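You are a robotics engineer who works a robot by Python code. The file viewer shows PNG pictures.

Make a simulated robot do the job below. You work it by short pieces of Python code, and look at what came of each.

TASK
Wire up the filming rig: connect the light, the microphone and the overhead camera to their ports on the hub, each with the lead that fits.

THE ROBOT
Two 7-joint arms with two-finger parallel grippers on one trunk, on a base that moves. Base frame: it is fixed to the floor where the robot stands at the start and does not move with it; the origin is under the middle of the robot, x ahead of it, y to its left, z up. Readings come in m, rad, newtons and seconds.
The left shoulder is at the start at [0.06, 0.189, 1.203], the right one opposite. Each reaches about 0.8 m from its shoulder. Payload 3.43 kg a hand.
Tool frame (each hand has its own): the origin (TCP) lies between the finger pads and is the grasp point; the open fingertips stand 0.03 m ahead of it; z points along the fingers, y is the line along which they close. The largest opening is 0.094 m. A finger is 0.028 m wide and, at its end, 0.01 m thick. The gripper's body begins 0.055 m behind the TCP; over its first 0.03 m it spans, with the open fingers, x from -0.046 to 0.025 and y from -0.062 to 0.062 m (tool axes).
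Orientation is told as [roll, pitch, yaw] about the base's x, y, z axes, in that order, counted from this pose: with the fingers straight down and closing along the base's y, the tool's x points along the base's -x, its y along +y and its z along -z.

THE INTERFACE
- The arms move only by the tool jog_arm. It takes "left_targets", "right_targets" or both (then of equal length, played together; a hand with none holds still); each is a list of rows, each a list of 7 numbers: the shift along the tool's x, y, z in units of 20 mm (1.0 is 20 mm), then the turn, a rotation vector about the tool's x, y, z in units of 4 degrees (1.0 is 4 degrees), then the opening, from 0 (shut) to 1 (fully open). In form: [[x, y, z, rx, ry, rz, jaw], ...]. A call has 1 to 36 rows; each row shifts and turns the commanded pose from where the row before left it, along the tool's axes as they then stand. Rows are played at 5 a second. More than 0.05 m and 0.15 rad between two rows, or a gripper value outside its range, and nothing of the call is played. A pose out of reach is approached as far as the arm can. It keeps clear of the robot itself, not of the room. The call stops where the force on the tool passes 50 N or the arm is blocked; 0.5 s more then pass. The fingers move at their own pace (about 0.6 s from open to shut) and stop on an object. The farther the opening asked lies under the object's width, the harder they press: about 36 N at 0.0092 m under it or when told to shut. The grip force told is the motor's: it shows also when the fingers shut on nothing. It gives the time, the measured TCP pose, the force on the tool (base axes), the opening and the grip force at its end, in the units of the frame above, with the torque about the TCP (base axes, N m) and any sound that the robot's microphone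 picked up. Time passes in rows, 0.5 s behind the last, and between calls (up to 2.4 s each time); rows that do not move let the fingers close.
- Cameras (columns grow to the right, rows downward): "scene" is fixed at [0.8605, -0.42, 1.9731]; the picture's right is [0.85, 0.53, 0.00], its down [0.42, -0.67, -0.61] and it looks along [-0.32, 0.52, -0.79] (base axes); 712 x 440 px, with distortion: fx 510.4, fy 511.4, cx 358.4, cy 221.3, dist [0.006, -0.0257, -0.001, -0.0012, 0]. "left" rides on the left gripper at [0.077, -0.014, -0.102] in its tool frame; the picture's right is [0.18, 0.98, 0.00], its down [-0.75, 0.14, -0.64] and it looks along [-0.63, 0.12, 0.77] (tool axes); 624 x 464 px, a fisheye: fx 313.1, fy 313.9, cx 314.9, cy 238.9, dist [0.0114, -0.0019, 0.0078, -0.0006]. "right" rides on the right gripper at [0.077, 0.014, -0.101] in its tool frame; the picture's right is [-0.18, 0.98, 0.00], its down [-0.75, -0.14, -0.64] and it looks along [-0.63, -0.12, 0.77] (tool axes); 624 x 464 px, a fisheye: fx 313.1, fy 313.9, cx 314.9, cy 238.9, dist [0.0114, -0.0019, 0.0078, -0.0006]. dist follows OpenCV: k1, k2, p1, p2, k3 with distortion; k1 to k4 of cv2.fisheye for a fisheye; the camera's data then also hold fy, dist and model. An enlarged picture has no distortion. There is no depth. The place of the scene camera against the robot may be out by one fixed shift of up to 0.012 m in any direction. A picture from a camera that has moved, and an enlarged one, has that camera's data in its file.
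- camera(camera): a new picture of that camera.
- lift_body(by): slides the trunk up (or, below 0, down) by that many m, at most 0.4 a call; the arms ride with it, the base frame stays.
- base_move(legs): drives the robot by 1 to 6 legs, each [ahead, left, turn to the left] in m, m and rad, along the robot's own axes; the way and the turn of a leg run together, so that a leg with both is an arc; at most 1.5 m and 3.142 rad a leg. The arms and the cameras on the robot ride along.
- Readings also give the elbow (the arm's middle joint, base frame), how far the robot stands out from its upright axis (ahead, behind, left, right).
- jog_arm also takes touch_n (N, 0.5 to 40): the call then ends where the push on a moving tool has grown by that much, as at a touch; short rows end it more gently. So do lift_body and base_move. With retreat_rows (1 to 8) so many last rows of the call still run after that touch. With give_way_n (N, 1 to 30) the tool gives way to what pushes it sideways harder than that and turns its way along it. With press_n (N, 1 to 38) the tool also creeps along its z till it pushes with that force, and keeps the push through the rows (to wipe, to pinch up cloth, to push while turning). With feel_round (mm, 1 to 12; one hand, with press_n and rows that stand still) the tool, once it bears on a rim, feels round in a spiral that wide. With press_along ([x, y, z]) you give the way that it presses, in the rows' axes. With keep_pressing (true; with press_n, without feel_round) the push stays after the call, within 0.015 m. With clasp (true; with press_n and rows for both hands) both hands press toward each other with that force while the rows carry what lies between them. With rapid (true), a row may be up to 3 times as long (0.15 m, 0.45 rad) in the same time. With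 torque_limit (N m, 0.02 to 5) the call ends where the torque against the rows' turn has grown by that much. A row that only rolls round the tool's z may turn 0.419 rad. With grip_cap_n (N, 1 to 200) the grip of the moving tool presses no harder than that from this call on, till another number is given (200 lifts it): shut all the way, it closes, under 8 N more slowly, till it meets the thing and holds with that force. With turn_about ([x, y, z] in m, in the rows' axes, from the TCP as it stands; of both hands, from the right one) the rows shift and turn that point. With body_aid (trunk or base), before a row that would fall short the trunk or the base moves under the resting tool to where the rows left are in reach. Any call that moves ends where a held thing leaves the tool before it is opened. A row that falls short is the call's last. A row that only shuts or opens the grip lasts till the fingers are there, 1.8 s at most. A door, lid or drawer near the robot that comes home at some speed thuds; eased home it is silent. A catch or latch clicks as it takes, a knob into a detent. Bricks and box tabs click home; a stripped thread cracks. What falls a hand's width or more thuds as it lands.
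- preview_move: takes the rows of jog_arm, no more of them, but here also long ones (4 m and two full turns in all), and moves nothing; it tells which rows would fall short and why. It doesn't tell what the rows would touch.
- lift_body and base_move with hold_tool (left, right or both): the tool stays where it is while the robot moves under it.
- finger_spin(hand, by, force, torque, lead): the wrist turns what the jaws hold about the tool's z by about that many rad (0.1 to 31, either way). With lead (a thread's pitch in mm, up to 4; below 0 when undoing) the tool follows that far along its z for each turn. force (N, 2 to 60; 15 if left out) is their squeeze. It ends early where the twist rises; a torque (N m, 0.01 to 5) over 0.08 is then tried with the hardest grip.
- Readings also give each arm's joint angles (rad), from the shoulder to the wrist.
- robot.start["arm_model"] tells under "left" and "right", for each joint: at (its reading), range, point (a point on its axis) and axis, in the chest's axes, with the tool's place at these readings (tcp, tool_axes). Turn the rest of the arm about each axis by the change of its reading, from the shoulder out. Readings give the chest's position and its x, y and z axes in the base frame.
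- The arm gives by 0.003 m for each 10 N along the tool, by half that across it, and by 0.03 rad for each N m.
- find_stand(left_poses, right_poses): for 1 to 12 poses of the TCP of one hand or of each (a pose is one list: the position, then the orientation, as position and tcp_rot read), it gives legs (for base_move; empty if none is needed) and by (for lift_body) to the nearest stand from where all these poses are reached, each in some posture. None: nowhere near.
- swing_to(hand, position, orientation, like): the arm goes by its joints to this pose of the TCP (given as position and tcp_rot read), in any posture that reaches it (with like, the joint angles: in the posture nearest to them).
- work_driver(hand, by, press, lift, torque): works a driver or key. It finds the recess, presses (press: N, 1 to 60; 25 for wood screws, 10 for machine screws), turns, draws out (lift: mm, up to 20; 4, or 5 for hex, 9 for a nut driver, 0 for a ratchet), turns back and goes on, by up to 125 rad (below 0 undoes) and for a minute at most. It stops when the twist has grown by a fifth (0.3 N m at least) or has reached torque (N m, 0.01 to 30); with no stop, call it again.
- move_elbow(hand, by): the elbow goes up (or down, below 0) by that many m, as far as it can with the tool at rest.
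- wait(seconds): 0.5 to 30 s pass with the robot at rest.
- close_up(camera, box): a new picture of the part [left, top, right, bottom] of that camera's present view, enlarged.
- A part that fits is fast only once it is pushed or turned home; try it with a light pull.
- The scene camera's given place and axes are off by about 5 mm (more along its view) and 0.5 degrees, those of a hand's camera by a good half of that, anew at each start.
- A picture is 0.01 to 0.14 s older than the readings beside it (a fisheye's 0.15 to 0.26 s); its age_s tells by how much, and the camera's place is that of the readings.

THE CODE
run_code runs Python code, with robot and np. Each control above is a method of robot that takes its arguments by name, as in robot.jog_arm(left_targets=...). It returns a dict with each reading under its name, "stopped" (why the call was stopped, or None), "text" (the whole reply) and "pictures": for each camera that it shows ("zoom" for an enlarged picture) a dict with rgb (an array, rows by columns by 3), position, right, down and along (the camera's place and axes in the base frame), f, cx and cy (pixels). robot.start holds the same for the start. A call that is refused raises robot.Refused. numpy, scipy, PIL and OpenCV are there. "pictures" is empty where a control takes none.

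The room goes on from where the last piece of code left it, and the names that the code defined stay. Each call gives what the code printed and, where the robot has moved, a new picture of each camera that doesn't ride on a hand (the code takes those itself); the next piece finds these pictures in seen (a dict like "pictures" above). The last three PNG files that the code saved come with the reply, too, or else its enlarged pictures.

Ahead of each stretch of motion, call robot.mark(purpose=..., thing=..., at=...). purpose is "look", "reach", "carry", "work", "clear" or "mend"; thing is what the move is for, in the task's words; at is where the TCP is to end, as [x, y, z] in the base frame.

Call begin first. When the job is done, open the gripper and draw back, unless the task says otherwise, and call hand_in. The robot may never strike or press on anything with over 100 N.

Request:
begin()

```text
The code runs in /workdir/runs/start0.
time_s: 0.0
left_position: [0.3948, 0.1254, 0.9426]
left_tcp_rot: [0.0, 0.001, 0.0]
left_force: [-1.0, 0.5, 0.5]
left_torque: [0.02, 0.04, -0.03]
left_opening: 0.0939
left_grip_force: 0.0
left_joint angles: [-0.187, 0.511, 0.482, 1.866, 0.0, 0.283, 0.187]
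left_elbow: [0.2867, 0.1468, 1.4003]
right_position: [0.3158, -0.1495, 0.9465]
right_tcp_rot: [0.001, 0.002, 0.001]
right_force: [-0.4, -0.6, -0.4]
right_torque: [-0.03, -0.03, -0.03]
right_opening: 0.094
right_grip_force: 0.1
right_joint angles: [-0.148, 0.354, 0.565, 2.147, 0.0, 0.075, 0.15]
right_elbow: [0.2611, -0.1581, 1.4192]
trunk travel left (down, up): [-0.775, 0.215]
robot x, y, heading: [-0.0023, -0.0038, 0.002]
stands out: [0.44, 0.23, 0.265, 0.263]
chest position: [0.0015, -0.0006, 1.2026]
chest axes: [[1.0, 0.0, -0.0015], [0.0, 1.0, 0.0001], [0.0015, -0.0001, 1.0]]
at 0 s; pictures: scene
```

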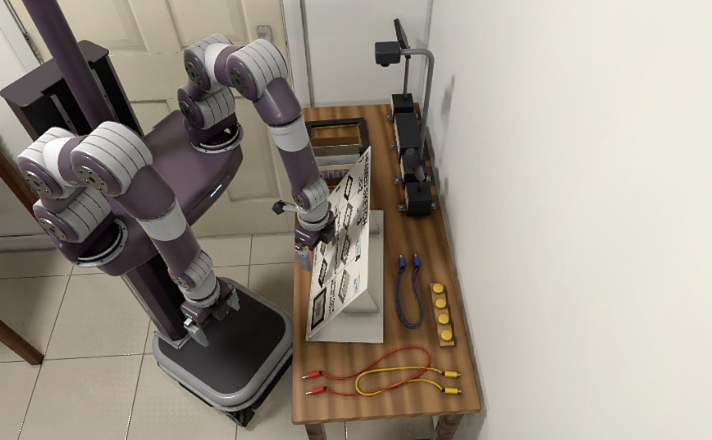

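```python
from PIL import Image
import cv2, json
print(robot.start.keys())
print(robot.start['arm_model'])
def save(p,name,scale=1):
    im=Image.fromarray(np.asarray(p['rgb']).astype(np.uint8))
    if scale!=1: im=im.resize((int(im.width*scale),int(im.height*scale)),Image.LANCZOS)
    im.save(name)
z=robot.close_up(camera='scene',box=[340,10,480,230]); print(z['text']); p=z['pictures']['zoom']; print(p['rgb'].shape,{k:v for k,v in p.items() if k!='rgb'}); save(p,'a.png')
z=robot.close_up(camera='scene',box=[290,230,490,420]); save(z['pictures']['zoom'],'b.png')
z=robot.camera(camera='left'); print(z['text']); save(z['pictures']['left'],'c.png')
```

```text
dict_keys(['stopped', 'text', 'time_s', 'left_position', 'left_tcp_rot', 'left_force', 'left_torque', 'left_opening', 'left_grip_force', 'left_joint angles', 'left_elbow', 'right_position', 'right_tcp_rot', 'right_force', 'right_torque', 'right_opening', 'right_grip_force', 'right_joint angles', 'right_elbow', 'trunk travel left (down, up)', 'robot x, y, heading', 'stands out', 'chest position', 'chest axes', 'pictures', 'arm_model'])
{'left': {'at': [-0.1864, 0.51138, 0.48171, 1.86541, -0.00052, 0.28239, 0.18675], 'range': [[-2.25147, 2.25147], [-0.31416, 2.70526], [-0.45379, 1.65806], [0.03491, 2.56563], [-2.86234, 2.86234], [-2.00713, 0.95993], [-3.00197, 3.00197]], 'point': [[0.0583, 0.1889, -0.0995], [0.0582, 0.1889, 0.0005], [0.1343, 0.1745, 0.139], [0.2836, 0.1464, 0.1969], [0.3401, 0.1357, 0.1236], [0.3909, 0.1262, -0.053], [0.391, 0.1262, -0.123]], 'axis': [[-0.0015, 0.0001, 1.0], [0.1854, 0.9827, 0.0002], [0.1854, 0.9827, 0.0002], [0.1854, 0.9827, 0.0002], [-0.2758, 0.0518, 0.9598], [0.1858, 0.9826, 0.0003], [-0.0022, 0.0001, 1.0]], 'slides': [False, False, False, False, False, False, False], 'tcp': [0.3913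, 0.1262, -0.258], 'tool_axes': [[-1.0, 0.0001, -0.0022], [0.0001, 1.0, -0.0001], [0.0022, -0.0001, -1.0]]}, 'right': {'at': [-0.14923, 0.3543, 0.56584, 2.14606, -0.0007, 0.07487, 0.14975], 'range': [[-2.25147, 2.25147], [-0.31416, 2.70526], [-0.45379, 1.65806], [0.03491, 2.56563], [-2.86234, 2.86234], [-2.00713, 0.95993], [-3.00197, 3.00197]], 'point': [[0.0583, -0.1887, -0.0995], [0.0582, -0.1887, 0.0005], [0.1124, -0.1805, 0.1495], [0.258, -0.1586, 0.2183], [0.2988, -0.1525, 0.1346], [0.3127, -0.1505, -0.0488], [0.3129, -0.1505, -0.1188]], 'axis': [[0.0015, -0.0001, -1.0], [-0.1486, 0.9889, -0.0003], [-0.1486, 0.9889, -0.0003], [-0.1486, 0.9889, -0.0003], [0.0759, 0.0111, -0.9971], [-0.1493, 0.9888, -0.0004], [0.002, -0.0001, -1.0]], 'slides': [False, False, False, False, False, False, False], 'tcp': [0.3132, -0.1505, -0.2538], 'tool_axes': [[-1.0, -0.0001, -0.002], [-0.0001, 1.0, -0.0001], [0.002, -0.0001, -1.0]]}}
2.02 times; it has an f, cx and cy of its own
(443, 712, 3) {'position': array([ 0.8605, -0.42  ,  1.9731]), 'right': array([0.8504, 0.5261, 0.    ]), 'down': array([ 0.4164, -0.6731, -0.6112]), 'along': array([-0.3216,  0.5197, -0.7915]), 'f': 1029.8, 'cx': 251.7, 'cy': 425.0, 'age_s': 0.029}
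taken
at 0 s; pictures: a.png, b.png, c.png
```

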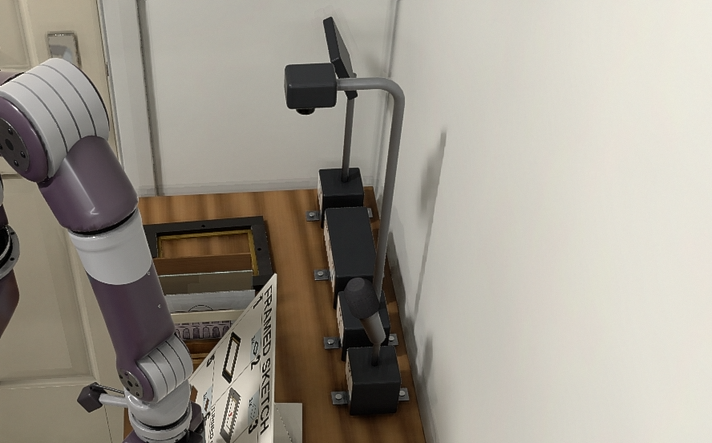

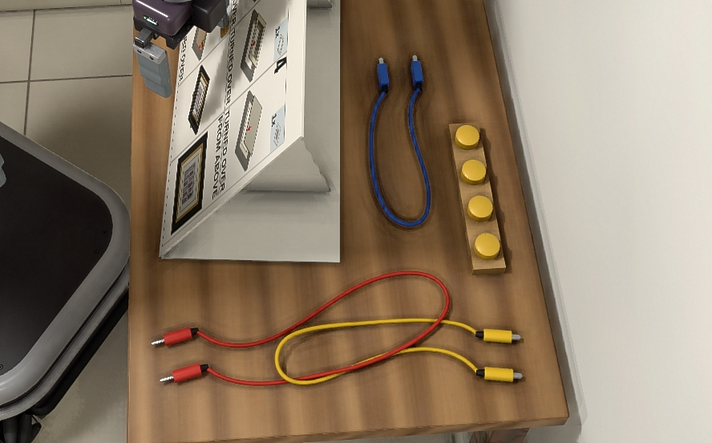

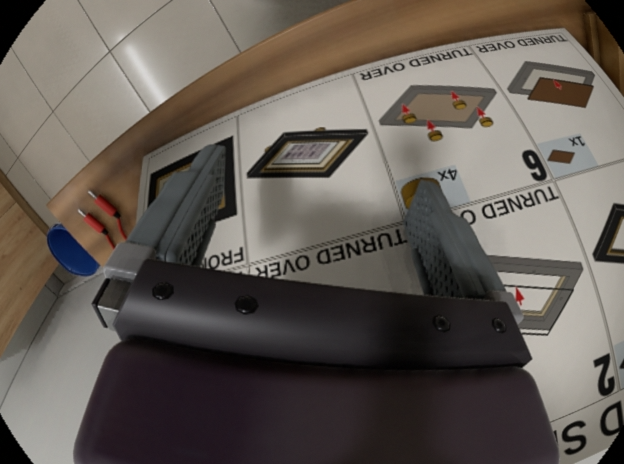

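```python
z=robot.close_up(camera='scene',box=[375,85,445,225]); save(z['pictures']['zoom'],'a.png'); Z1=z['pictures']['zoom']; print(z['text'],Z1['rgb'].shape)
z=robot.close_up(camera='scene',box=[295,340,470,410]); save(z['pictures']['zoom'],'b.png'); Z2=z['pictures']['zoom']
z=robot.camera(camera='right'); print(z['text']); save(z['pictures']['right'],'c.png'); R0=z['pictures']['right']
L0=robot.camera(camera='left')['pictures']['left']
S0=robot.camera(camera='scene')['pictures']['scene']
print({k:v for k,v in L0.items() if k!='rgb'})
print({k:v for k,v in S0.items() if k!='rgb'})
```

```text
3.17 times; it has an f, cx and cy of its own (443, 712, 3)
taken
{'position': array([0.3157, 0.1112, 1.0445]), 'right': array([-1.834e-01,  9.830e-01, -1.000e-04]), 'down': array([0.7533, 0.1405, 0.6426]), 'along': array([ 0.6317,  0.1178, -0.7662]), 'f': 313.1, 'cx': 314.9, 'cy': 238.9, 'fy': 313.9, 'dist': array([ 0.0114, -0.0019,  0.0078, -0.0006]), 'model': 'fisheye', 'age_s': 0.214}
{'position': array([ 0.8605, -0.42  ,  1.9731]), 'right': array([0.8504, 0.5261, 0.    ]), 'down': array([ 0.4164, -0.6731, -0.6112]), 'along': array([-0.3216,  0.5197, -0.7915]), 'f': 510.4, 'cx': 358.4, 'cy': 221.3, 'fy': 511.4, 'dist': array([ 0.006 , -0.0257, -0.001 , -0.0012,  0.    ]), 'model': 'radial', 'age_s': 0.029}
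at 0 s; pictures: a.png, b.png, c.png
```

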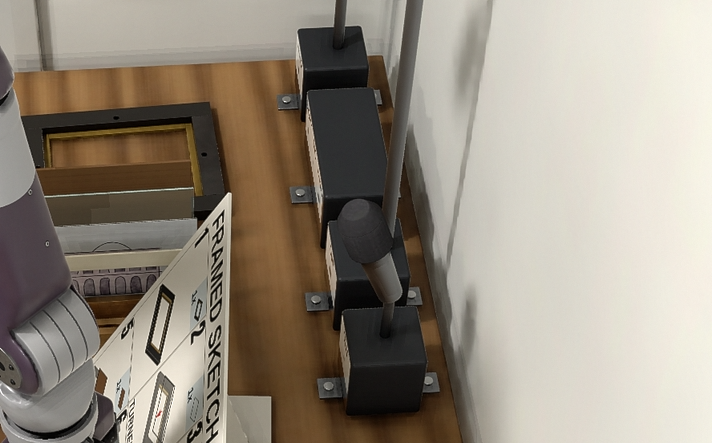

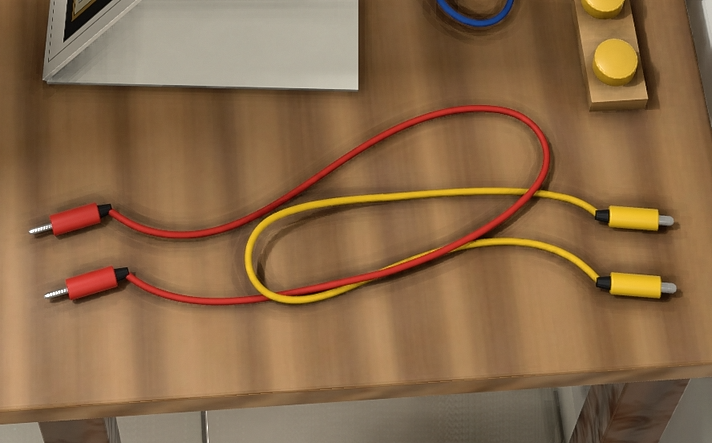

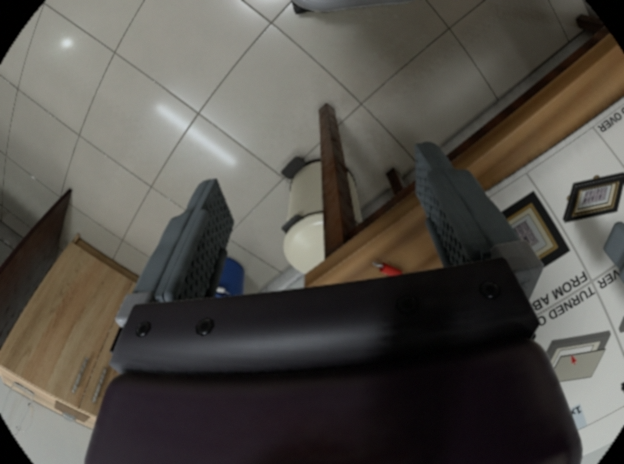

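```python
from scipy.spatial.transform import Rotation as Rot
def ray(p,u,v):
    fx=p['f']; fy=p.get('fy',fx)
    K=np.array([[fx,0,p['cx']],[0,fy,p['cy']],[0,0,1.]])
    pt=np.array([[[u,v]]],float)
    m=p.get('model')
    if m=='fisheye':
        xd=(u-p['cx'])/fx; yd=(v-p['cy'])/fy; rd=np.hypot(xd,yd); th=rd; k=p['dist']
        for i in range(20):
            th=rd/(1+k[0]*th**2+k[1]*th**4+k[2]*th**6+k[3]*th**8)
        d=np.array([np.sin(th)*xd/max(rd,1e-9),np.sin(th)*yd/max(rd,1e-9),np.cos(th)])
    elif m=='radial':
        x,y=cv2.undistortPoints(pt,K,np.array(p['dist'],float))[0,0]; d=np.array([x,y,1])
    else: d=np.array([(u-p['cx'])/fx,(v-p['cy'])/fy,1])
    w=d[0]*np.array(p['right'])+d[1]*np.array(p['down'])+d[2]*np.array(p['along'])
    return np.array(p['position'],float),w/np.linalg.norm(w)
def proj(p,P):
    d=np.asarray(P,float)-p['position']; x,y,z=d@p['right'],d@p['down'],d@p['along']
    fx=p['f']; fy=p.get('fy',fx); m=p.get('model')
    if m=='fisheye':
        r=np.hypot(x,y); th=np.arctan2(r,z); k=p['dist']; rd=th*(1+k[0]*th**2+k[1]*th**4+k[2]*th**6+k[3]*th**8)
        return np.array([p['cx']+fx*rd*x/max(r,1e-9),p['cy']+fy*rd*y/max(r,1e-9)])
    x/=z;y/=z
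    if m=='radial':
        k1,k2,p1,p2,k3=p['dist']; r2=x*x+y*y; s=1+k1*r2+k2*r2*r2+k3*r2**3
        x,y=x*s+2*p1*x*y+p2*(r2+2*x*x), y*s+p1*(r2+2*y*y)+2*p2*x*y
    return np.array([p['cx']+fx*x,p['cy']+fy*y])
def onz(p,u,v,z):
    o,d=ray(p,u,v); return o+d*(z-o[2])/d[2]
def tri(obs):
    A=np.zeros((3,3));b=np.zeros(3);rs=[]
    for p,u,v in obs:
        o,d=ray(p,u,v); M=np.eye(3)-np.outer(d,d); A+=M; b+=M@o; rs.append((o,M))
    P=np.linalg.solve(A,b); return P,[round(float(np.linalg.norm(M@(P-o))),4) for o,M in rs]
np.set_printoptions(precision=4,suppress=True,linewidth=160)
z=robot.close_up(camera='left',box=[40,140,190,270]); ZL=z['pictures']['zoom']; save(ZL,'a.png')
z=robot.close_up(camera='right',box=[290,200,470,320]); ZR=z['pictures']['zoom']; save(ZR,'b.png')
print(tri([(Z2,76,218),(L0,104,205)]))
print(tri([(Z2,92,282),(L0,93,223)]))
print(tri([(Z2,92,282),(R0,390,270)]))
```

```text
(array([ 0.5265, -0.0924,  0.7869]), [0.0053, 0.0053])
(array([ 0.5564, -0.1182,  0.7868]), [0.0047, 0.0047])
(array([ 0.5518, -0.0982,  0.755 ]), [0.0082, 0.0082])
at 0 s; pictures: a.png, b.png
```

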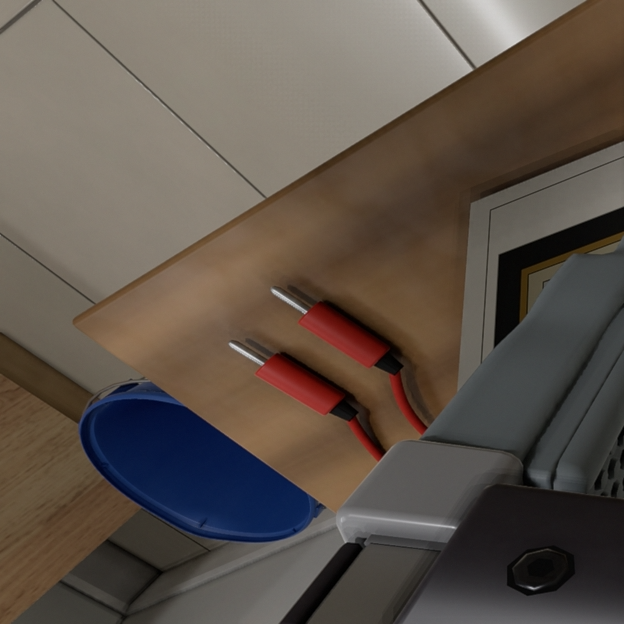

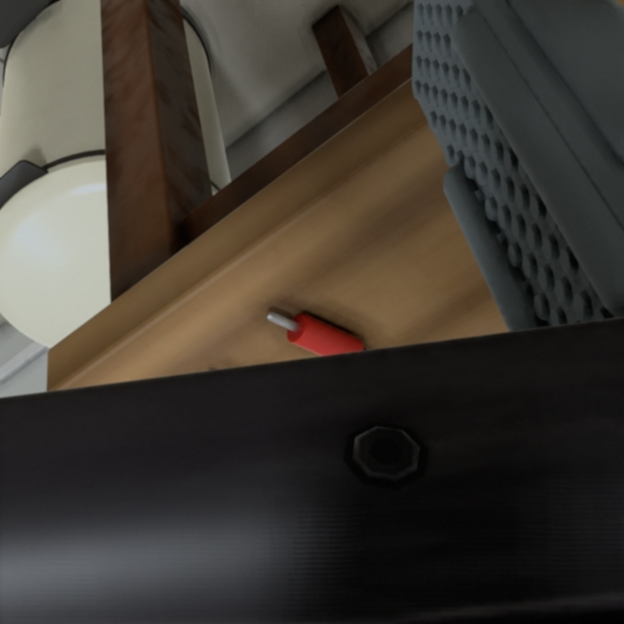

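```python
print(tri([(Z2,28,232),(ZL,272,289)]))
print(tri([(Z2,44,296),(ZL,230,343)]))
print(tri([(Z2,28,232),(ZR,267,316)]))
print(tri([(ZL,272,289),(ZR,267,316)]))
print(tri([(Z2,28,232),(ZL,272,289),(ZR,267,316)]))
print(tri([(S0,292,424),(ZL,73,321),(ZR,48,390)]))
zt=0.78
for n,(u,v) in dict(nearL=(292,424),nearR=(480,411),farR=(421,103),farL=(304,108),bd1=(306,341),bd2=(384,342),bd3=(383,211)).items(): print(n,onz(S0,u,v,zt))
```

```text
(array([ 0.5086, -0.1124,  0.7866]), [0.0033, 0.0033])
(array([ 0.5384, -0.1382,  0.7866]), [0.0033, 0.0033])
(array([ 0.51  , -0.1119,  0.7833]), [0.0025, 0.0025])
(array([ 0.506 , -0.1146,  0.7867]), [0.0002, 0.0002])
(array([ 0.5085, -0.1132,  0.7854]), [0.0041, 0.0028, 0.0015])
(array([ 0.5479, -0.208 ,  0.7736]), [0.0035, 0.0037, 0.0016])
nearL [ 0.5525 -0.2072  0.78  ]
nearR [0.9028 0.0429 0.78  ]
farR [0.2852 0.9375 0.78  ]
farL [-0.0562  0.6938  0.78  ]
bd1 [ 0.463  -0.0266  0.78  ]
bd2 [0.6303 0.0736 0.78  ]
bd3 [0.418  0.4354 0.78  ]
at 0 s; pictures: none, as the robot has not moved
```

```python
TH=np.radians(34.3); U=np.array([np.cos(TH),np.sin(TH),0]); V=np.array([-np.sin(TH),np.cos(TH),0]); O=np.array([0.55,-0.207,0]); ZT=0.778
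def T(P): d=np.asarray(P)-O; return np.array([d@U,d@V,d[2]])
def B(t): return O+t[0]*U+t[1]*V+np.array([0,0,t[2]])
def projN(p,P):
    return np.array([proj(p,q) for q in P])
def projV(p,P):
    d=np.asarray(P,float)-p['position']; x,y,z=d@p['right'],d@p['down'],d@p['along']
    fx=p['f']; fy=p.get('fy',fx); m=p.get('model')
    if m=='fisheye':
        r=np.hypot(x,y); th=np.arctan2(r,z); k=p['dist']; rd=th*(1+k[0]*th**2+k[1]*th**4+k[2]*th**6+k[3]*th**8)
        return np.stack([p['cx']+fx*rd*x/np.maximum(r,1e-9),p['cy']+fy*rd*y/np.maximum(r,1e-9)],-1)
    x=x/z;y=y/z
    if m=='radial':
        k1,k2,p1,p2,k3=p['dist']; r2=x*x+y*y; s=1+k1*r2+k2*r2*r2+k3*r2**3
        x,y=x*s+2*p1*x*y+p2*(r2+2*x*x), y*s+p1*(r2+2*y*y)+2*p2*x*y
    return np.stack([p['cx']+fx*x,p['cy']+fy*y],-1)
def ortho(p,ur,vr,z,res=0.001):
    us=np.arange(ur[1],ur[0],-res); vs=np.arange(vr[1],vr[0],-res)
    UU,VV=np.meshgrid(us,vs,indexing='ij')
    P=O+UU[...,None]*U+VV[...,None]*V+np.array([0,0,z])
    q=projV(p,P).astype(np.float32)
    im=cv2.remap(np.asarray(p['rgb']).astype(np.uint8),q[...,0],q[...,1],cv2.INTER_CUBIC)
    for u in np.arange(np.ceil(ur[0]*10)/10,ur[1],0.1):
        r=int((ur[1]-u)/res); cv2.line(im,(0,r),(8,r),(255,0,0),1); cv2.putText(im,'%.1f'%u,(9,r+4),0,0.4,(255,0,0))
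    for v in np.arange(np.ceil(vr[0]*10)/10,vr[1],0.1):
        c=int((vr[1]-v)/res); cv2.line(im,(c,0),(c,8),(255,0,0),1); cv2.putText(im,'%.1f'%v,(c-10,20),0,0.4,(255,0,0))
    return im
Image.fromarray(ortho(S0,(-0.15,0.5),(-0.05,1.15),ZT)).save('a.png')
print('robot',T([0,0,0]))
z=robot.close_up(camera='scene',box=[385,245,440,335]); Z3=z['pictures']['zoom']; save(Z3,'b.png')
z=robot.close_up(camera='scene',box=[385,150,440,220]); Z4=z['pictures']['zoom']; save(Z4,'c.png')
for n,(u,v) in dict(light=(288,100),hub=(301,193),cam=(317,301),mic=(329,386),micB=(429,381),camB=(413,295)).items(): print(n,T(onz(Z1,u,v,ZT+0.003)))
```

```text
robot [-0.3377  0.4809  0.    ]
light [0.3038 1.0253 0.781 ]
hub [0.3056 0.8786 0.781 ]
cam [0.3084 0.7256 0.781 ]
mic [0.3098 0.6166 0.781 ]
micB [0.4056 0.6185 0.781 ]
camB [0.4045 0.7294 0.781 ]
at 0 s; pictures: a.png, b.png, c.png
```

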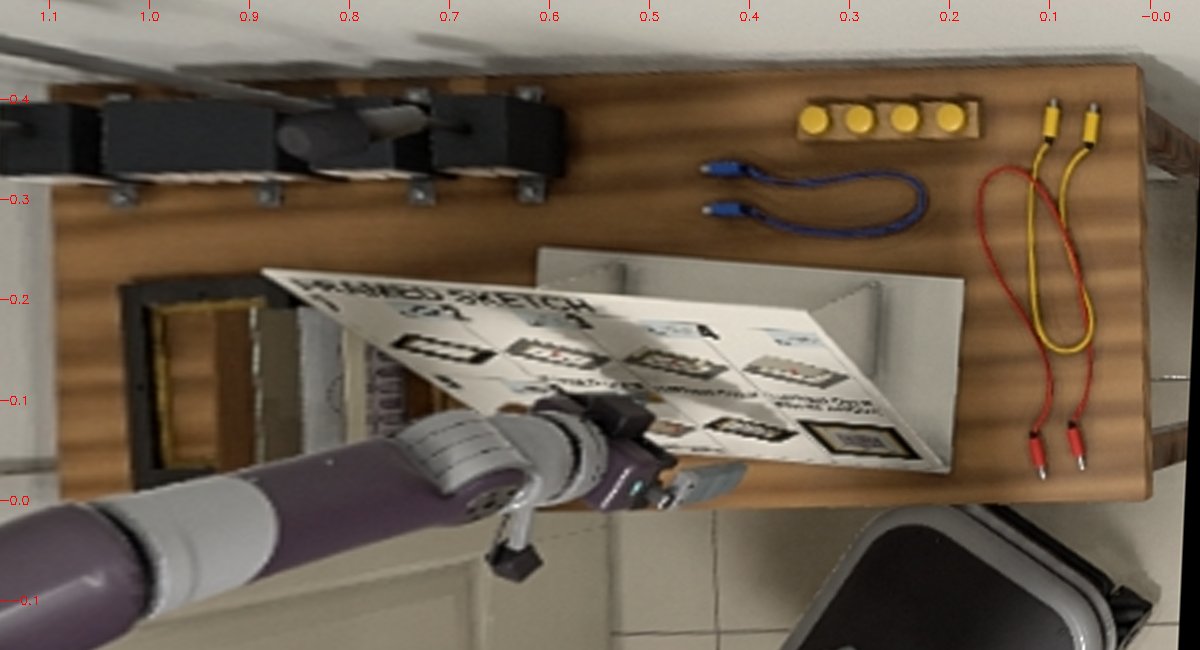

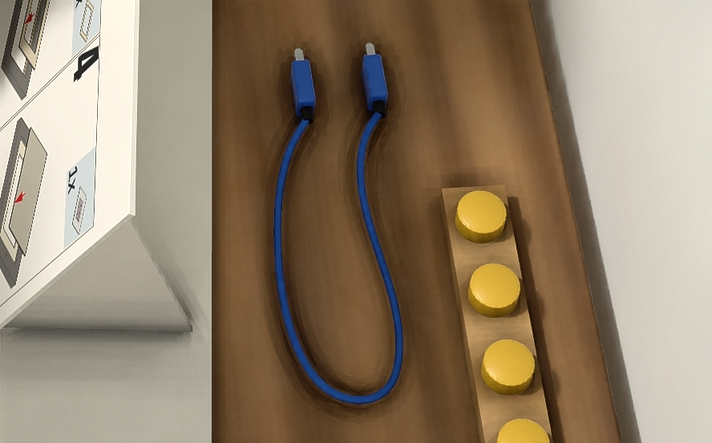

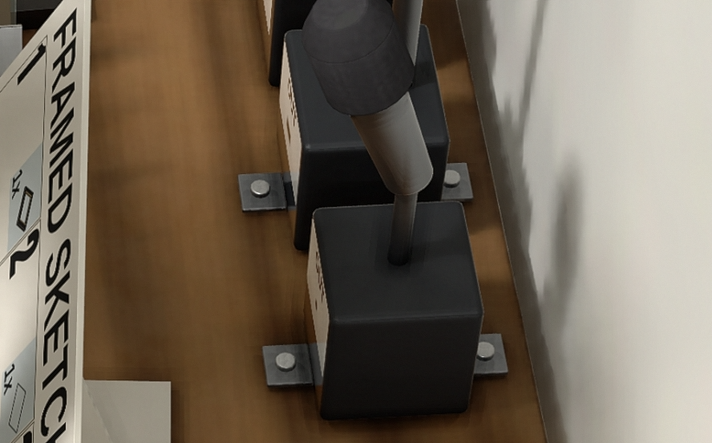

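```python
TH=np.radians(35.2); U=np.array([np.cos(TH),np.sin(TH),0]); V=np.array([-np.sin(TH),np.cos(TH),0])
def onv(p,a,b,v):
    o,d=ray(p,a,b); s=(v-T(o)[1])/(d@V); return T(o+s*d)
def onu(p,a,b,u):
    o,d=ray(p,a,b); s=(u-T(o)[0])/(d@U); return T(o+s*d)
def ont(p,a,b,z): return T(onz(p,a,b,z))
bl=ont(Z4,322,417,ZT); br=ont(Z4,470,411,ZT); print('mic bottom',bl,br)
tl=onv(Z4,329,322,bl[1]); print('top',tl,onv(Z4,483,315,bl[1]), ont(Z4,314,209,tl[2]))
print('tabs',ont(Z4,286,360,ZT+.003),ont(Z4,486,350,ZT+.003),ont(Z4,260,187,ZT+.003),ont(Z4,452,178,ZT+.003))
vm=ont(Z4,286,360,ZT+.003)[1]; vc=ont(Z4,260,187,ZT+.003)[1]
print('mic port',onv(Z4,319,305,vm),'cam port',onv(Z4,289,130,vc))
print('mic post',onv(Z4,400,258,vm),onv(Z4,405,190,vm),'head',onv(Z4,360,55,vm),onv(Z4,355,10,vm))
print('cam: head',onv(S0,387,52,vc),onv(S0,376,56,vc),onv(S0,384,66,vc),'bend',onv(S0,431,54,vc))
vl=ont(Z1,288,100,ZT+.003)[1]
print('light',onv(Z1,340,45,vl),onv(S0,407,55,vl),onv(S0,397,20,vl),onv(S0,402,45,vl))
print('hub', ont(Z1,322,246,ZT), ont(Z1,301,193,ZT+.003))
h=ont(Z1,322,246,ZT); print(onv(Z1,326,198,h[1])); print(ont(Z1,307,90,onv(Z1,326,198,h[1])[2]))
b1=ont(S0,306,338,ZT+.004); print('board',b1, ont(S0,384,342,ZT+.004), ont(S0,383,211,ZT+.004))
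for dv in (0,0.01): print('board top near',onv(Z3,134,214,b1[1]+dv))
tz=onv(Z3,134,214,b1[1])[2]; print('top far',ont(Z1,231,193,tz))
print('frame',ont(Z1,208,102,ZT+.015),ont(Z1,222,210,ZT+.015))
print('corners',[ont(S0,*q,ZT) for q in [(292,424),(480,411),(421,103),(304,108)]])
z=robot.close_up(camera='scene',box=[345,360,410,402]); save(z['pictures']['zoom'],'a.png')
z=robot.close_up(camera='scene',box=[425,362,475,402]); save(z['pictures']['zoom'],'b.png')
z=robot.close_up(camera='scene',box=[290,100,400,200]); Z5=z['pictures']['zoom']; save(Z5,'c.png')
```

```text
mic bottom [0.333  0.5794 0.778 ] [0.403  0.5787 0.778 ]
top [0.3309 0.5794 0.8477] [0.4012 0.5794 0.8476] [0.3321 0.6481 0.8477]
tabs [0.3195 0.6124 0.781 ] [0.4153 0.6128 0.781 ] [0.319  0.7236 0.781 ] [0.415  0.7238 0.781 ]
mic port [0.3323 0.6124 0.8205] cam port [0.3307 0.7236 0.8213]
mic post [0.3673 0.6124 0.8514] [0.3651 0.6124 0.8978] head [0.3375 0.6124 0.9848] [0.333  0.6124 1.0117]
cam: head [0.2656 0.7236 1.242 ] [0.2391 0.7236 1.2319] [0.2599 0.7236 1.2024] bend [0.3744 0.7236 1.232 ]
light [0.3723 1.0204 0.8544] [0.3661 1.0204 1.0271] [0.3276 1.0204 1.1466] [0.348  1.0204 1.0631]
hub [0.3334 0.7985 0.778 ] [0.3193 0.8737 0.781 ]
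[0.3331 0.7985 0.8458]
[0.331  0.9603 0.8458]
board [0.0331 0.2047 0.782 ] [0.2272 0.1821 0.782 ] [0.2622 0.5994 0.782 ]
board top near [0.1842 0.2047 1.0101]
board top near [0.1851 0.2147 0.9929]
top far [0.2239 0.6415 1.0101]
frame [0.2304 1.0086 0.793 ] [0.2337 0.8414 0.793 ]
corners [array([ 0.0017, -0.001 ,  0.778 ]), array([0.4329, 0.0014, 0.778 ]), array([0.4439, 1.0903, 0.778 ]), array([0.0237, 1.088 , 0.778 ])]
at 0 s; pictures: a.png, b.png, c.png
```

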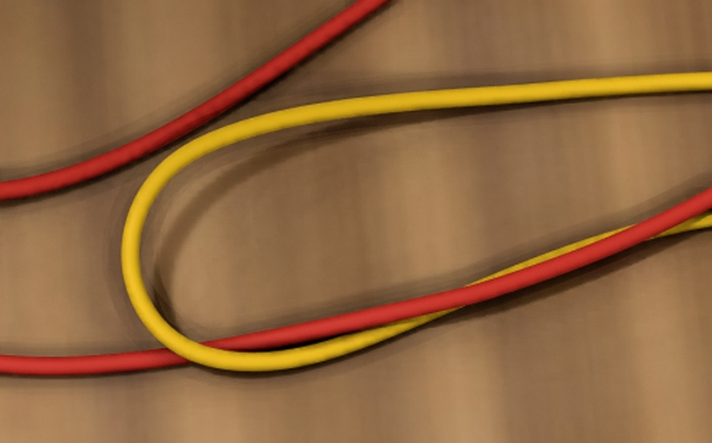

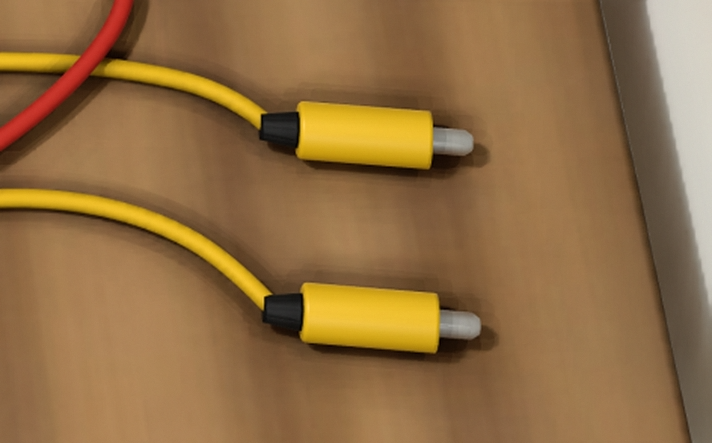

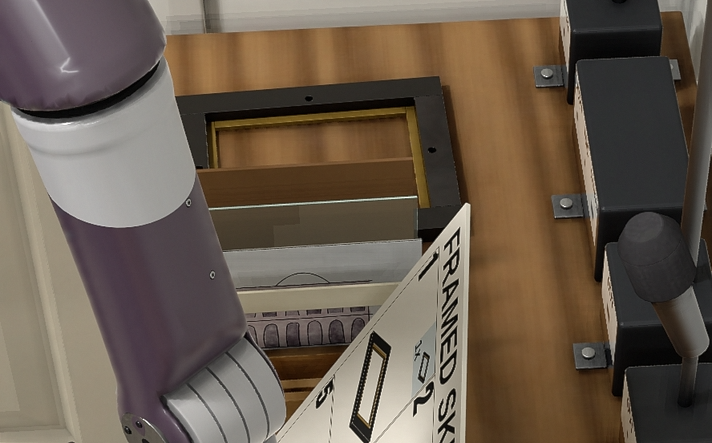

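```python
z=robot.close_up(camera='scene',box=[255,150,365,280]); Z6=z['pictures']['zoom']; save(Z6,'a.png')
z=robot.close_up(camera='scene',box=[150,240,260,360]); Z7=z['pictures']['zoom']; save(Z7,'b.png')
z=robot.close_up(camera='scene',box=[0,100,330,440]); Z8=z['pictures']['zoom']; save(Z8,'c.png')
def plen(p,pts,z=ZT+.003):
    P=np.array([ont(p,a,b,z) for a,b in pts]); return np.linalg.norm(np.diff(P,axis=0),axis=1).sum()
print('red',plen(Z2,[(110,211),(150,231),(190,235),(250,218),(320,174),(400,128),(480,108),(525,118),(548,155),(535,190),(490,228),(420,261),(330,286),(240,301),(180,298),(128,274)]))
print('yel',plen(Z2,[(597,215),(560,197),(500,190),(400,196),(300,205),(262,224),(247,260),(265,291),(300,301),(350,286),(430,253),(500,241),(550,251),(597,282)]))
print('blue',plen(Z3,[(306,120),(286,170),(277,250),(288,330),(320,386),(360,401),(392,383),(399,335),(381,260),(362,190),(366,140),(378,114)]))
for n,p,pts in [('b1',Z3,[(298,48),(301,64),(304,108),(306,120)]),('b2',Z3,[(370,43),(373,59),(377,102),(378,114)]),('r1',Z2,[(28,232),(51,225),(98,213),(110,210)]),('r2',Z2,[(44,296),(68,289),(115,277),(128,274)]),('y1',Z2,[(674,221),(658,219),(609,216),(596,215)]),('y2',Z2,[(676,288),(660,287),(611,284),(597,283)])]:
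    P=np.array([ont(p,a,b,ZT+.008) for a,b in pts]); print(n,P[:,:2].round(4).tolist(),np.linalg.norm(np.diff(P,axis=0),axis=1))
print('wall',ont(S0,300,110,ZT), 'floor/door', [ont(S0,*q,0) for q in [(250,235),(200,236),(290,234)]])
```

```text
red 0.5811315478521385
yel 0.45283913029140727
blue 0.37977265085940315
b1 [[0.2973, 0.4368], [0.2978, 0.4259], [0.2961, 0.3965], [0.2964, 0.3886]] [0.0109 0.0294 0.0079]
b2 [[0.3386, 0.4377], [0.3389, 0.4268], [0.3374, 0.398], [0.3369, 0.3901]] [0.011  0.0288 0.0079]
r1 [[0.024, 0.1017], [0.0374, 0.1051], [0.065, 0.1107], [0.072, 0.1121]] [0.0138 0.0281 0.0072]
r2 [[0.0334, 0.0636], [0.0472, 0.0668], [0.0743, 0.0721], [0.0818, 0.0734]] [0.0141 0.0276 0.0076]
y1 [[0.4021, 0.0855], [0.393, 0.0872], [0.3646, 0.0908], [0.357, 0.0918]] [0.0093 0.0286 0.0076]
y2 [[0.3961, 0.0463], [0.387, 0.0474], [0.3591, 0.0508], [0.3512, 0.0519]] [0.0091 0.0281 0.008 ]
wall [0.0096 1.078  0.778 ] floor/door [array([-0.2996,  1.1164,  0.    ]), array([-0.5371,  1.1247,  0.    ]), array([-0.109 ,  1.1109, -0.    ])]
at 0 s; pictures: a.png, b.png, c.png
```

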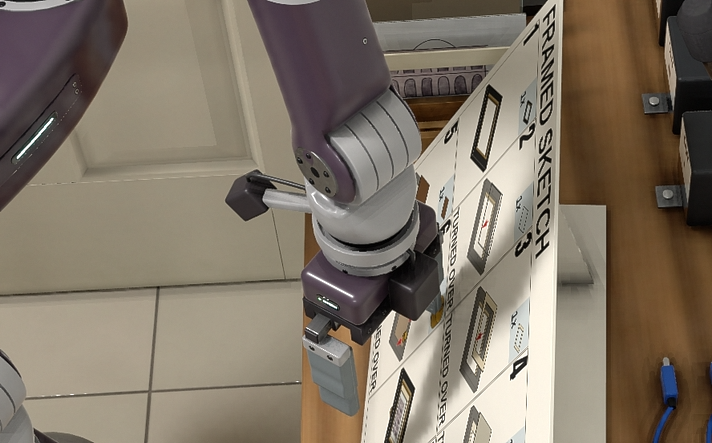

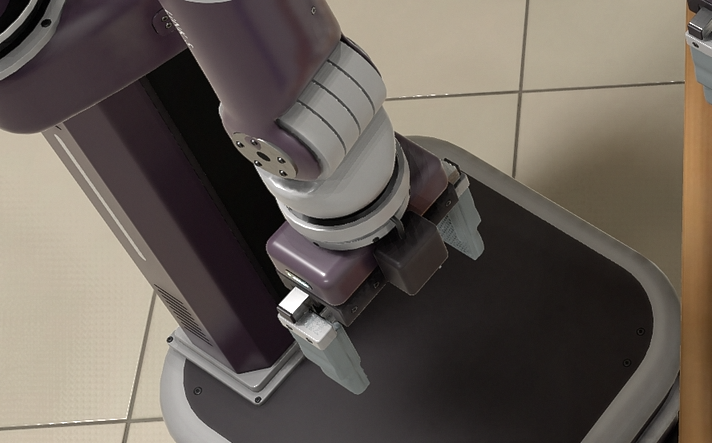

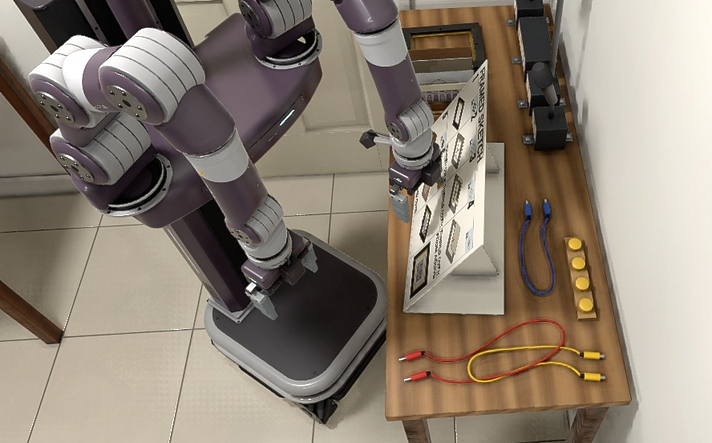

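```python
from scipy.spatial.transform import Slerp
from scipy.optimize import least_squares
from scipy.interpolate import PchipInterpolator
AM=robot.start['arm_model']; D0=np.diag([-1.,1,-1]); RT=np.stack([U,V,[0,0,1.]],1)
def Rof(rpy): return Rot.from_euler('xyz',rpy).as_matrix()@D0
def rpy(R): return Rot.from_matrix(R@D0).as_euler('xyz')
def rv(a,deg): return Rot.from_rotvec(np.array(a,float)*np.radians(deg)).as_matrix()
X_,Y_,Z_=np.eye(3)
# tool orientation in TABLE axes: yaw of the plug's axis, lean back a, roll b (toward plug's left), flipped
def Rt(yaw=0,a=0,b=0,flip=False):
    R=rv(Z_,yaw)@rv(X_,-b)@rv(Y_,-a)@D0
    return R@rv(Z_,180) if flip else R
ST=dict(robot.start)
def upd(r):
    for k,v in r.items():
        if k not in('pictures',): ST[k]=v
    return r
def pose(h): return T(ST[h+'_position']), RT.T@Rof(ST[h+'_tcp_rot'])
def chest(): return T(ST['chest position']), RT.T@np.array(ST['chest axes']).T
def fk(h,q,ch):
    m=AM[h]; R=np.eye(3); t=np.zeros(3); pts=[]; axs=[]
    for i in range(7):
        p=np.array(m['point'][i]); a=np.array(m['axis'][i]); a=a/np.linalg.norm(a)
        pts.append(R@p+t); axs.append(R@a)
        Ri=Rot.from_rotvec(a*(q[i]-m['at'][i])).as_matrix()
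        t=t+R@(p-Ri@p); R=R@Ri
    P=R@np.array(m['tcp'])+t; Rr=R@np.array(m['tool_axes']).T
    c,Rc=ch
    return Rc@P+c, Rc@Rr, np.array(pts)@Rc.T+c
def ik(h,P,R,ch,q0,w=0.02):
    rg=np.array(AM[h]['range']); q0=np.clip(q0,rg[:,0]+1e-3,rg[:,1]-1e-3)
    def f(q):
        p,r,_=fk(h,q,ch); return np.r_[(p-P)*10,Rot.from_matrix(r@R.T).as_rotvec()*2,w*(q-q0)]
    s=least_squares(f,q0,bounds=(rg[:,0],rg[:,1])); return s.x,np.linalg.norm(s.fun[:3])/10,np.linalg.norm(s.fun[3:6])/2
def CH(u,v,hd=0,z=1.2026): return np.array([u,v,z]),rv(Z_,hd)
for h in('left','right'):
    p,r,pts=fk(h,ST[h+'_joint angles'],chest()); print(p,pose(h)[0],np.abs(r-pose(h)[1]).max()); print(np.linalg.norm(np.diff(pts,axis=0),axis=1))
# obstacles
def dbox(P,lo,hi):
    lo=np.array(lo);hi=np.array(hi); d=np.maximum(lo-P,P-hi); return np.linalg.norm(np.maximum(d,0),axis=-1)+np.minimum(d.max(-1),0)
def dcap(P,a,b,r):
    a=np.array(a);b=np.array(b); t=np.clip((P-a)@(b-a)/((b-a)@(b-a)),0,1); return np.linalg.norm(P-a-t[:,None]*(b-a),axis=-1)-r
def dquad(P,o,e1,e2,th=0.003):
    o,e1,e2=map(np.array,(o,e1,e2)); a=np.clip((P-o)@e1/(e1@e1),0,1); b=np.clip((P-o)@e2/(e2@e2),0,1)
    return np.linalg.norm(P-o-a[:,None]*e1-b[:,None]*e2,axis=-1)-th
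OB=dict(
 table=lambda P:dbox(P,(0,0,0.68),(0.44,1.09,ZT)),
 wall=lambda P:0.455-P[:,0], lwall=lambda P:1.105-P[:,1],
 board=lambda P:dquad(P,(0.033,0.2,0.78),(0.036,0.43,0),(0.16,-0.013,0.255)),
 rack=lambda P:dbox(P,(0.03,0.66,ZT),(0.215,0.82,0.93)),
 frame=lambda P:dbox(P,(0.0,0.83,ZT),(0.235,1.01,0.797)),
 boxes=lambda P:dbox(P,(0.331,0.578,ZT),(0.403,1.06,0.848)),
 mic=lambda P:np.minimum.reduce([dcap(P,(0.367,0.613,0.85),(0.366,0.613,0.9),0.005),dcap(P,(0.365,0.613,0.9),(0.345,0.613,0.96),0.014),dcap(P,(0.341,0.613,0.97),(0.335,0.613,0.99),0.024)]),
 campost=lambda P:np.minimum(dcap(P,(0.37,0.724,0.85),(0.37,0.724,1.235),0.008),dcap(P,(0.37,0.724,1.24),(0.28,0.724,1.24),0.008)),
 camhead=lambda P:dbox(P,(0.235,0.695,1.195),(0.295,0.755,1.265)),
 light=lambda P:np.minimum(dcap(P,(0.367,1.02,0.85),(0.367,1.02,1.05),0.006),dbox(P,(0.32,0.95,1.02),(0.38,1.09,1.15))),
 knobs=lambda P:dbox(P,(0.36,0.16,ZT),(0.41,0.35,0.815)))
def handpts(h,op=0.03):
    S=[]
    for y in(-1,1):
        for z in(0.025,0.01,-0.01,-0.03,-0.045):
            for x in(-0.009,0.009): S.append((x,y*(op/2+0.005+(0.004 if z<0 else 0)),z,0.005 if z>=0 else 0.009))
    for x in(-0.015,0.015):
        for y in np.linspace(-0.052,0.052,7):
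            for z in(-0.065,-0.08): S.append((x,y,z,0.011))
    for y in(-0.012,0.012):
        for z in(-0.063,-0.08): S.append((-0.038,y,z,0.009))
    S+=[(0,0,-0.1,0.04),(0,0,-0.135,0.046)]
    s=-1 if h=='left' else 1
    S+=[(0.085,s*0.0155,-0.111,0.021),(0.055,s*0.01,-0.115,0.01)]
    return np.array(S)
def clear(h,P,R,pts=None,op=0.03,n=4,skip=()):
    S=handpts(h,op); C=P+S[:,:3]@R.T; r=S[:,3]; nm=['fing']*20+['body']*32+['wrist']*2+['cam']*2
    if pts is not None:
        for a,b,r0,r1,k in((5,3,0.04,0.05,'fore'),(3,2,0.06,0.06,'upper'),(2,1,0.06,0.06,'sh')):
            t=np.linspace(0,1,10); C=np.r_[C,pts[a]+t[:,None]*(pts[b]-pts[a])]; r=np.r_[r,r0+t*(r1-r0)]; nm+=[k]*10
    out=[]
    for k,f in OB.items():
        if k in skip: continue
        d=f(C)-r; i=d.argmin(); out.append((round(float(d[i]),3),k,nm[i]))
    return sorted(out)[:n]
def path(P0,R0_,wps,step=0.03,rstep=0.12,ease=True):
    Ps=[P0]+[np.array(w[0],float) for w in wps]; Rs=[R0_]+[w[1] for w in wps]
    c=[max(np.linalg.norm(Ps[i+1]-Ps[i])/step,Rot.from_matrix(Rs[i+1]@Rs[i].T).magnitude()/rstep,1e-3) for i in range(len(wps))]
    s=np.r_[0,np.cumsum(c)]; return s,PchipInterpolator(s,np.array(Ps)) if len(Ps)>2 else (lambda t:Ps[0]+np.outer(np.asarray(t)/s[-1],Ps[1]-Ps[0])),Slerp(s,Rot.from_matrix(np.array(Rs)))
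def sample(P0,R0_,wps,step=0.03,rstep=0.11,n=None):
    s,fp,fr=path(P0,R0_,wps,step,rstep)
    if n is None: n=int(np.ceil(s[-1]))+2
    w=np.ones(n)
    if n>=4: w[0]=w[-1]=0.45; w[1]=w[-2]=0.85
    t=np.clip(np.cumsum(w)/w.sum()*s[-1],0,s[-1]); return fp(t),fr(t).as_matrix(),t,s
def torows(P0,R0_,Ps,Rs,jaws):
    rows=[];p,r=P0,R0_
    for P,R,j in zip(Ps,Rs,jaws):
        rows.append([float(x) for x in np.r_[r.T@(P-p)/0.02,np.degrees(Rot.from_matrix(r.T@R).as_rotvec())/4,j]]); p,r=P,R
    return rows
def check(h,Ps,Rs,ch,q,op=0.03,every=1,skip=(),show=True):
    q=np.array(q); worst=[]
    for i in range(0,len(Ps),every):
        q,e,er=ik(h,Ps[i],Rs[i],ch,q); _,_,pts=fk(h,q,ch); c=clear(h,Ps[i],Rs[i],pts,op,3,skip)
        if show: print(i,Ps[i].round(3),'e%.3f %.2f'%(e,er),q.round(2),c)
    return q
c0=chest(); print(c0)
ch1=CH(-0.20,0.50)
# look pose, after the drive
PL=np.array([0.15,0.80,1.12]); RL=Rt(0,28)
PR=np.array([0.04,0.24,1.10]); RR=Rt(0,0)
def tonow(P,R,ch_from,ch_to): M=ch_to[1]@ch_from[1].T; return ch_to[0]+M@(P-ch_from[0]),M@R
for h,P,R in(('left',PL,RL),('right',PR,RR)):
    p,r=tonow(P,R,ch1,c0); Ps,Rs,_,_=sample(*pose(h),[(p,r)]); print(h,len(Ps)); q=check(h,Ps,Rs,c0,ST[h+'_joint angles'],0.094,2)
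    for t in np.linspace(0,1,6):
        ch=CH(c0[0][0]+t*(ch1[0][0]-c0[0][0]),c0[0][1]+t*(ch1[0][1]-c0[0][1]),-35.2*(1-t)); p,r,pts=fk(h,q,ch); print(p,clear(h,p,r,pts,0.094))
```

```text
[0.0625 0.3628 0.944 ] [0.0648 0.3611 0.9426] 0.0005824088149893147
[0.1    0.1587 0.1626 0.0932 0.184  0.07  ]
[-0.1605  0.1813  0.9485] [-0.1582  0.182   0.9465] 0.0025613575641705057
[0.1    0.1588 0.1625 0.0933 0.1839 0.07  ]
(array([-0.3292,  0.4848,  1.2026]), array([[ 0.8171,  0.5764,  0.0012],
       [-0.5764,  0.8171, -0.0009],
       [-0.0015,  0.0001,  1.    ]]))
left 11
0 [0.068 0.369 0.951] e0.000 0.00 [-0.17  0.48  0.48  1.89 -0.01  0.26  0.18] [(0.023, 'board', 'fing'), (0.143, 'table', 'fing'), (0.233, 'rack', 'fing')]
2 [0.08  0.401 0.985] e0.000 0.00 [-0.07  0.32  0.49  2.03 -0.05  0.18  0.12] [(0.032, 'board', 'fing'), (0.176, 'table', 'fing'), (0.208, 'rack', 'fing')]
4 [0.094 0.436 1.022] e0.000 0.00 [ 0.05  0.14  0.52  2.13  0.09  0.13 -0.14] [(0.042, 'board', 'fing'), (0.186, 'rack', 'fing'), (0.212, 'table', 'fing')]
6 [0.107 0.471 1.059] e0.000 0.00 [ 0.21 -0.14  0.7   2.1   0.36  0.18 -0.55] [(0.052, 'board', 'fing'), (0.173, 'rack', 'fing'), (0.19, 'mic', 'fing')]
8 [0.121 0.506 1.096] e0.000 0.00 [ 0.39 -0.31  0.74  2.11  0.63  0.27 -0.97] [(0.062, 'board', 'fing'), (0.159, 'camhead', 'body'), (0.174, 'rack', 'fing')]
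10 [0.13  0.528 1.12 ] e0.000 0.00 [ 0.52 -0.31  0.63  2.17  0.82  0.32 -1.26] [(0.074, 'board', 'fing'), (0.135, 'camhead', 'body'), (0.173, 'mic', 'fing')]
[0.1297 0.5282 1.12  ] [(0.075, 'board', 'fing'), (0.135, 'camhead', 'body'), (0.173, 'mic', 'fing'), (0.183, 'campost', 'body')]
[0.1468 0.5872 1.12  ] [(0.071, 'board', 'fing'), (0.085, 'camhead', 'body'), (0.139, 'campost', 'body'), (0.156, 'mic', 'fing')]
[0.1571 0.6446 1.12  ] [(0.065, 'camhead', 'body'), (0.089, 'board', 'fing'), (0.116, 'campost', 'body'), (0.159, 'rack', 'fing')]
[0.1608 0.6998 1.12  ] [(0.058, 'camhead', 'body'), (0.087, 'board', 'fing'), (0.105, 'campost', 'body'), (0.159, 'rack', 'fing')]
[0.1583 0.7518 1.12  ] [(0.063, 'camhead', 'body'), (0.112, 'board', 'fing'), (0.112, 'campost', 'body'), (0.159, 'rack', 'fing')]
[0.15 0.8  1.12] [(0.078, 'camhead', 'body'), (0.132, 'campost', 'body'), (0.151, 'board', 'fing'), (0.159, 'rack', 'fing')]
right 9
0 [-0.166  0.179  0.956] e0.000 0.00 [-0.13  0.33  0.56  2.17  0.01  0.09  0.12] [(0.194, 'table', 'fing'), (0.209, 'board', 'fing'), (0.455, 'rack', 'fing')]
2 [-0.196  0.168  0.993] e0.000 0.00 [-0.03  0.18  0.51  2.29  0.    0.16  0.02] [(0.242, 'table', 'fing'), (0.254, 'board', 'fing'), (0.482, 'rack', 'fing')]
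4 [-0.229  0.155  1.033] e0.000 0.00 [ 0.11  0.03  0.44  2.39  0.    0.29 -0.11] [(0.294, 'table', 'fing'), (0.304, 'board', 'fing'), (0.514, 'rack', 'fing')]
6 [-0.262  0.142  1.073] e0.000 0.00 [ 0.26 -0.11  0.34  2.46 -0.    0.45 -0.26] [(0.346, 'table', 'fing'), (0.353, 'board', 'fing'), (0.549, 'rack', 'fing')]
8 [-0.283  0.134  1.1  ] e0.000 0.00 [ 0.37 -0.19  0.28  2.48 -0.    0.57 -0.37] [(0.38, 'table', 'fing'), (0.385, 'board', 'fing'), (0.559, 'rack', 'sh')]
[-0.283  0.134  1.1  ] [(0.38, 'table', 'fing'), (0.386, 'board', 'fing'), (0.559, 'rack', 'sh'), (0.654, 'knobs', 'fing')]
[-0.2145  0.1454  1.1   ] [(0.331, 'board', 'fing'), (0.343, 'table', 'fing'), (0.528, 'rack', 'sh'), (0.596, 'knobs', 'fing')]
[-0.1473  0.1619  1.1   ] [(0.279, 'board', 'fing'), (0.315, 'table', 'fing'), (0.493, 'rack', 'fing'), (0.541, 'knobs', 'fing')]
[-0.0822  0.1834  1.1   ] [(0.23, 'board', 'fing'), (0.298, 'table', 'fing'), (0.456, 'rack', 'fing'), (0.488, 'wall', 'body')]
[-0.0195  0.2095  1.1   ] [(0.185, 'board', 'fing'), (0.292, 'table', 'fing'), (0.422, 'rack', 'fing'), (0.426, 'wall', 'body')]
[0.04 0.24 1.1 ] [(0.135, 'board', 'fing'), (0.292, 'table', 'fing'), (0.368, 'wall', 'body'), (0.391, 'rack', 'fing')]
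at 0 s; pictures: none, as the robot has not moved
```

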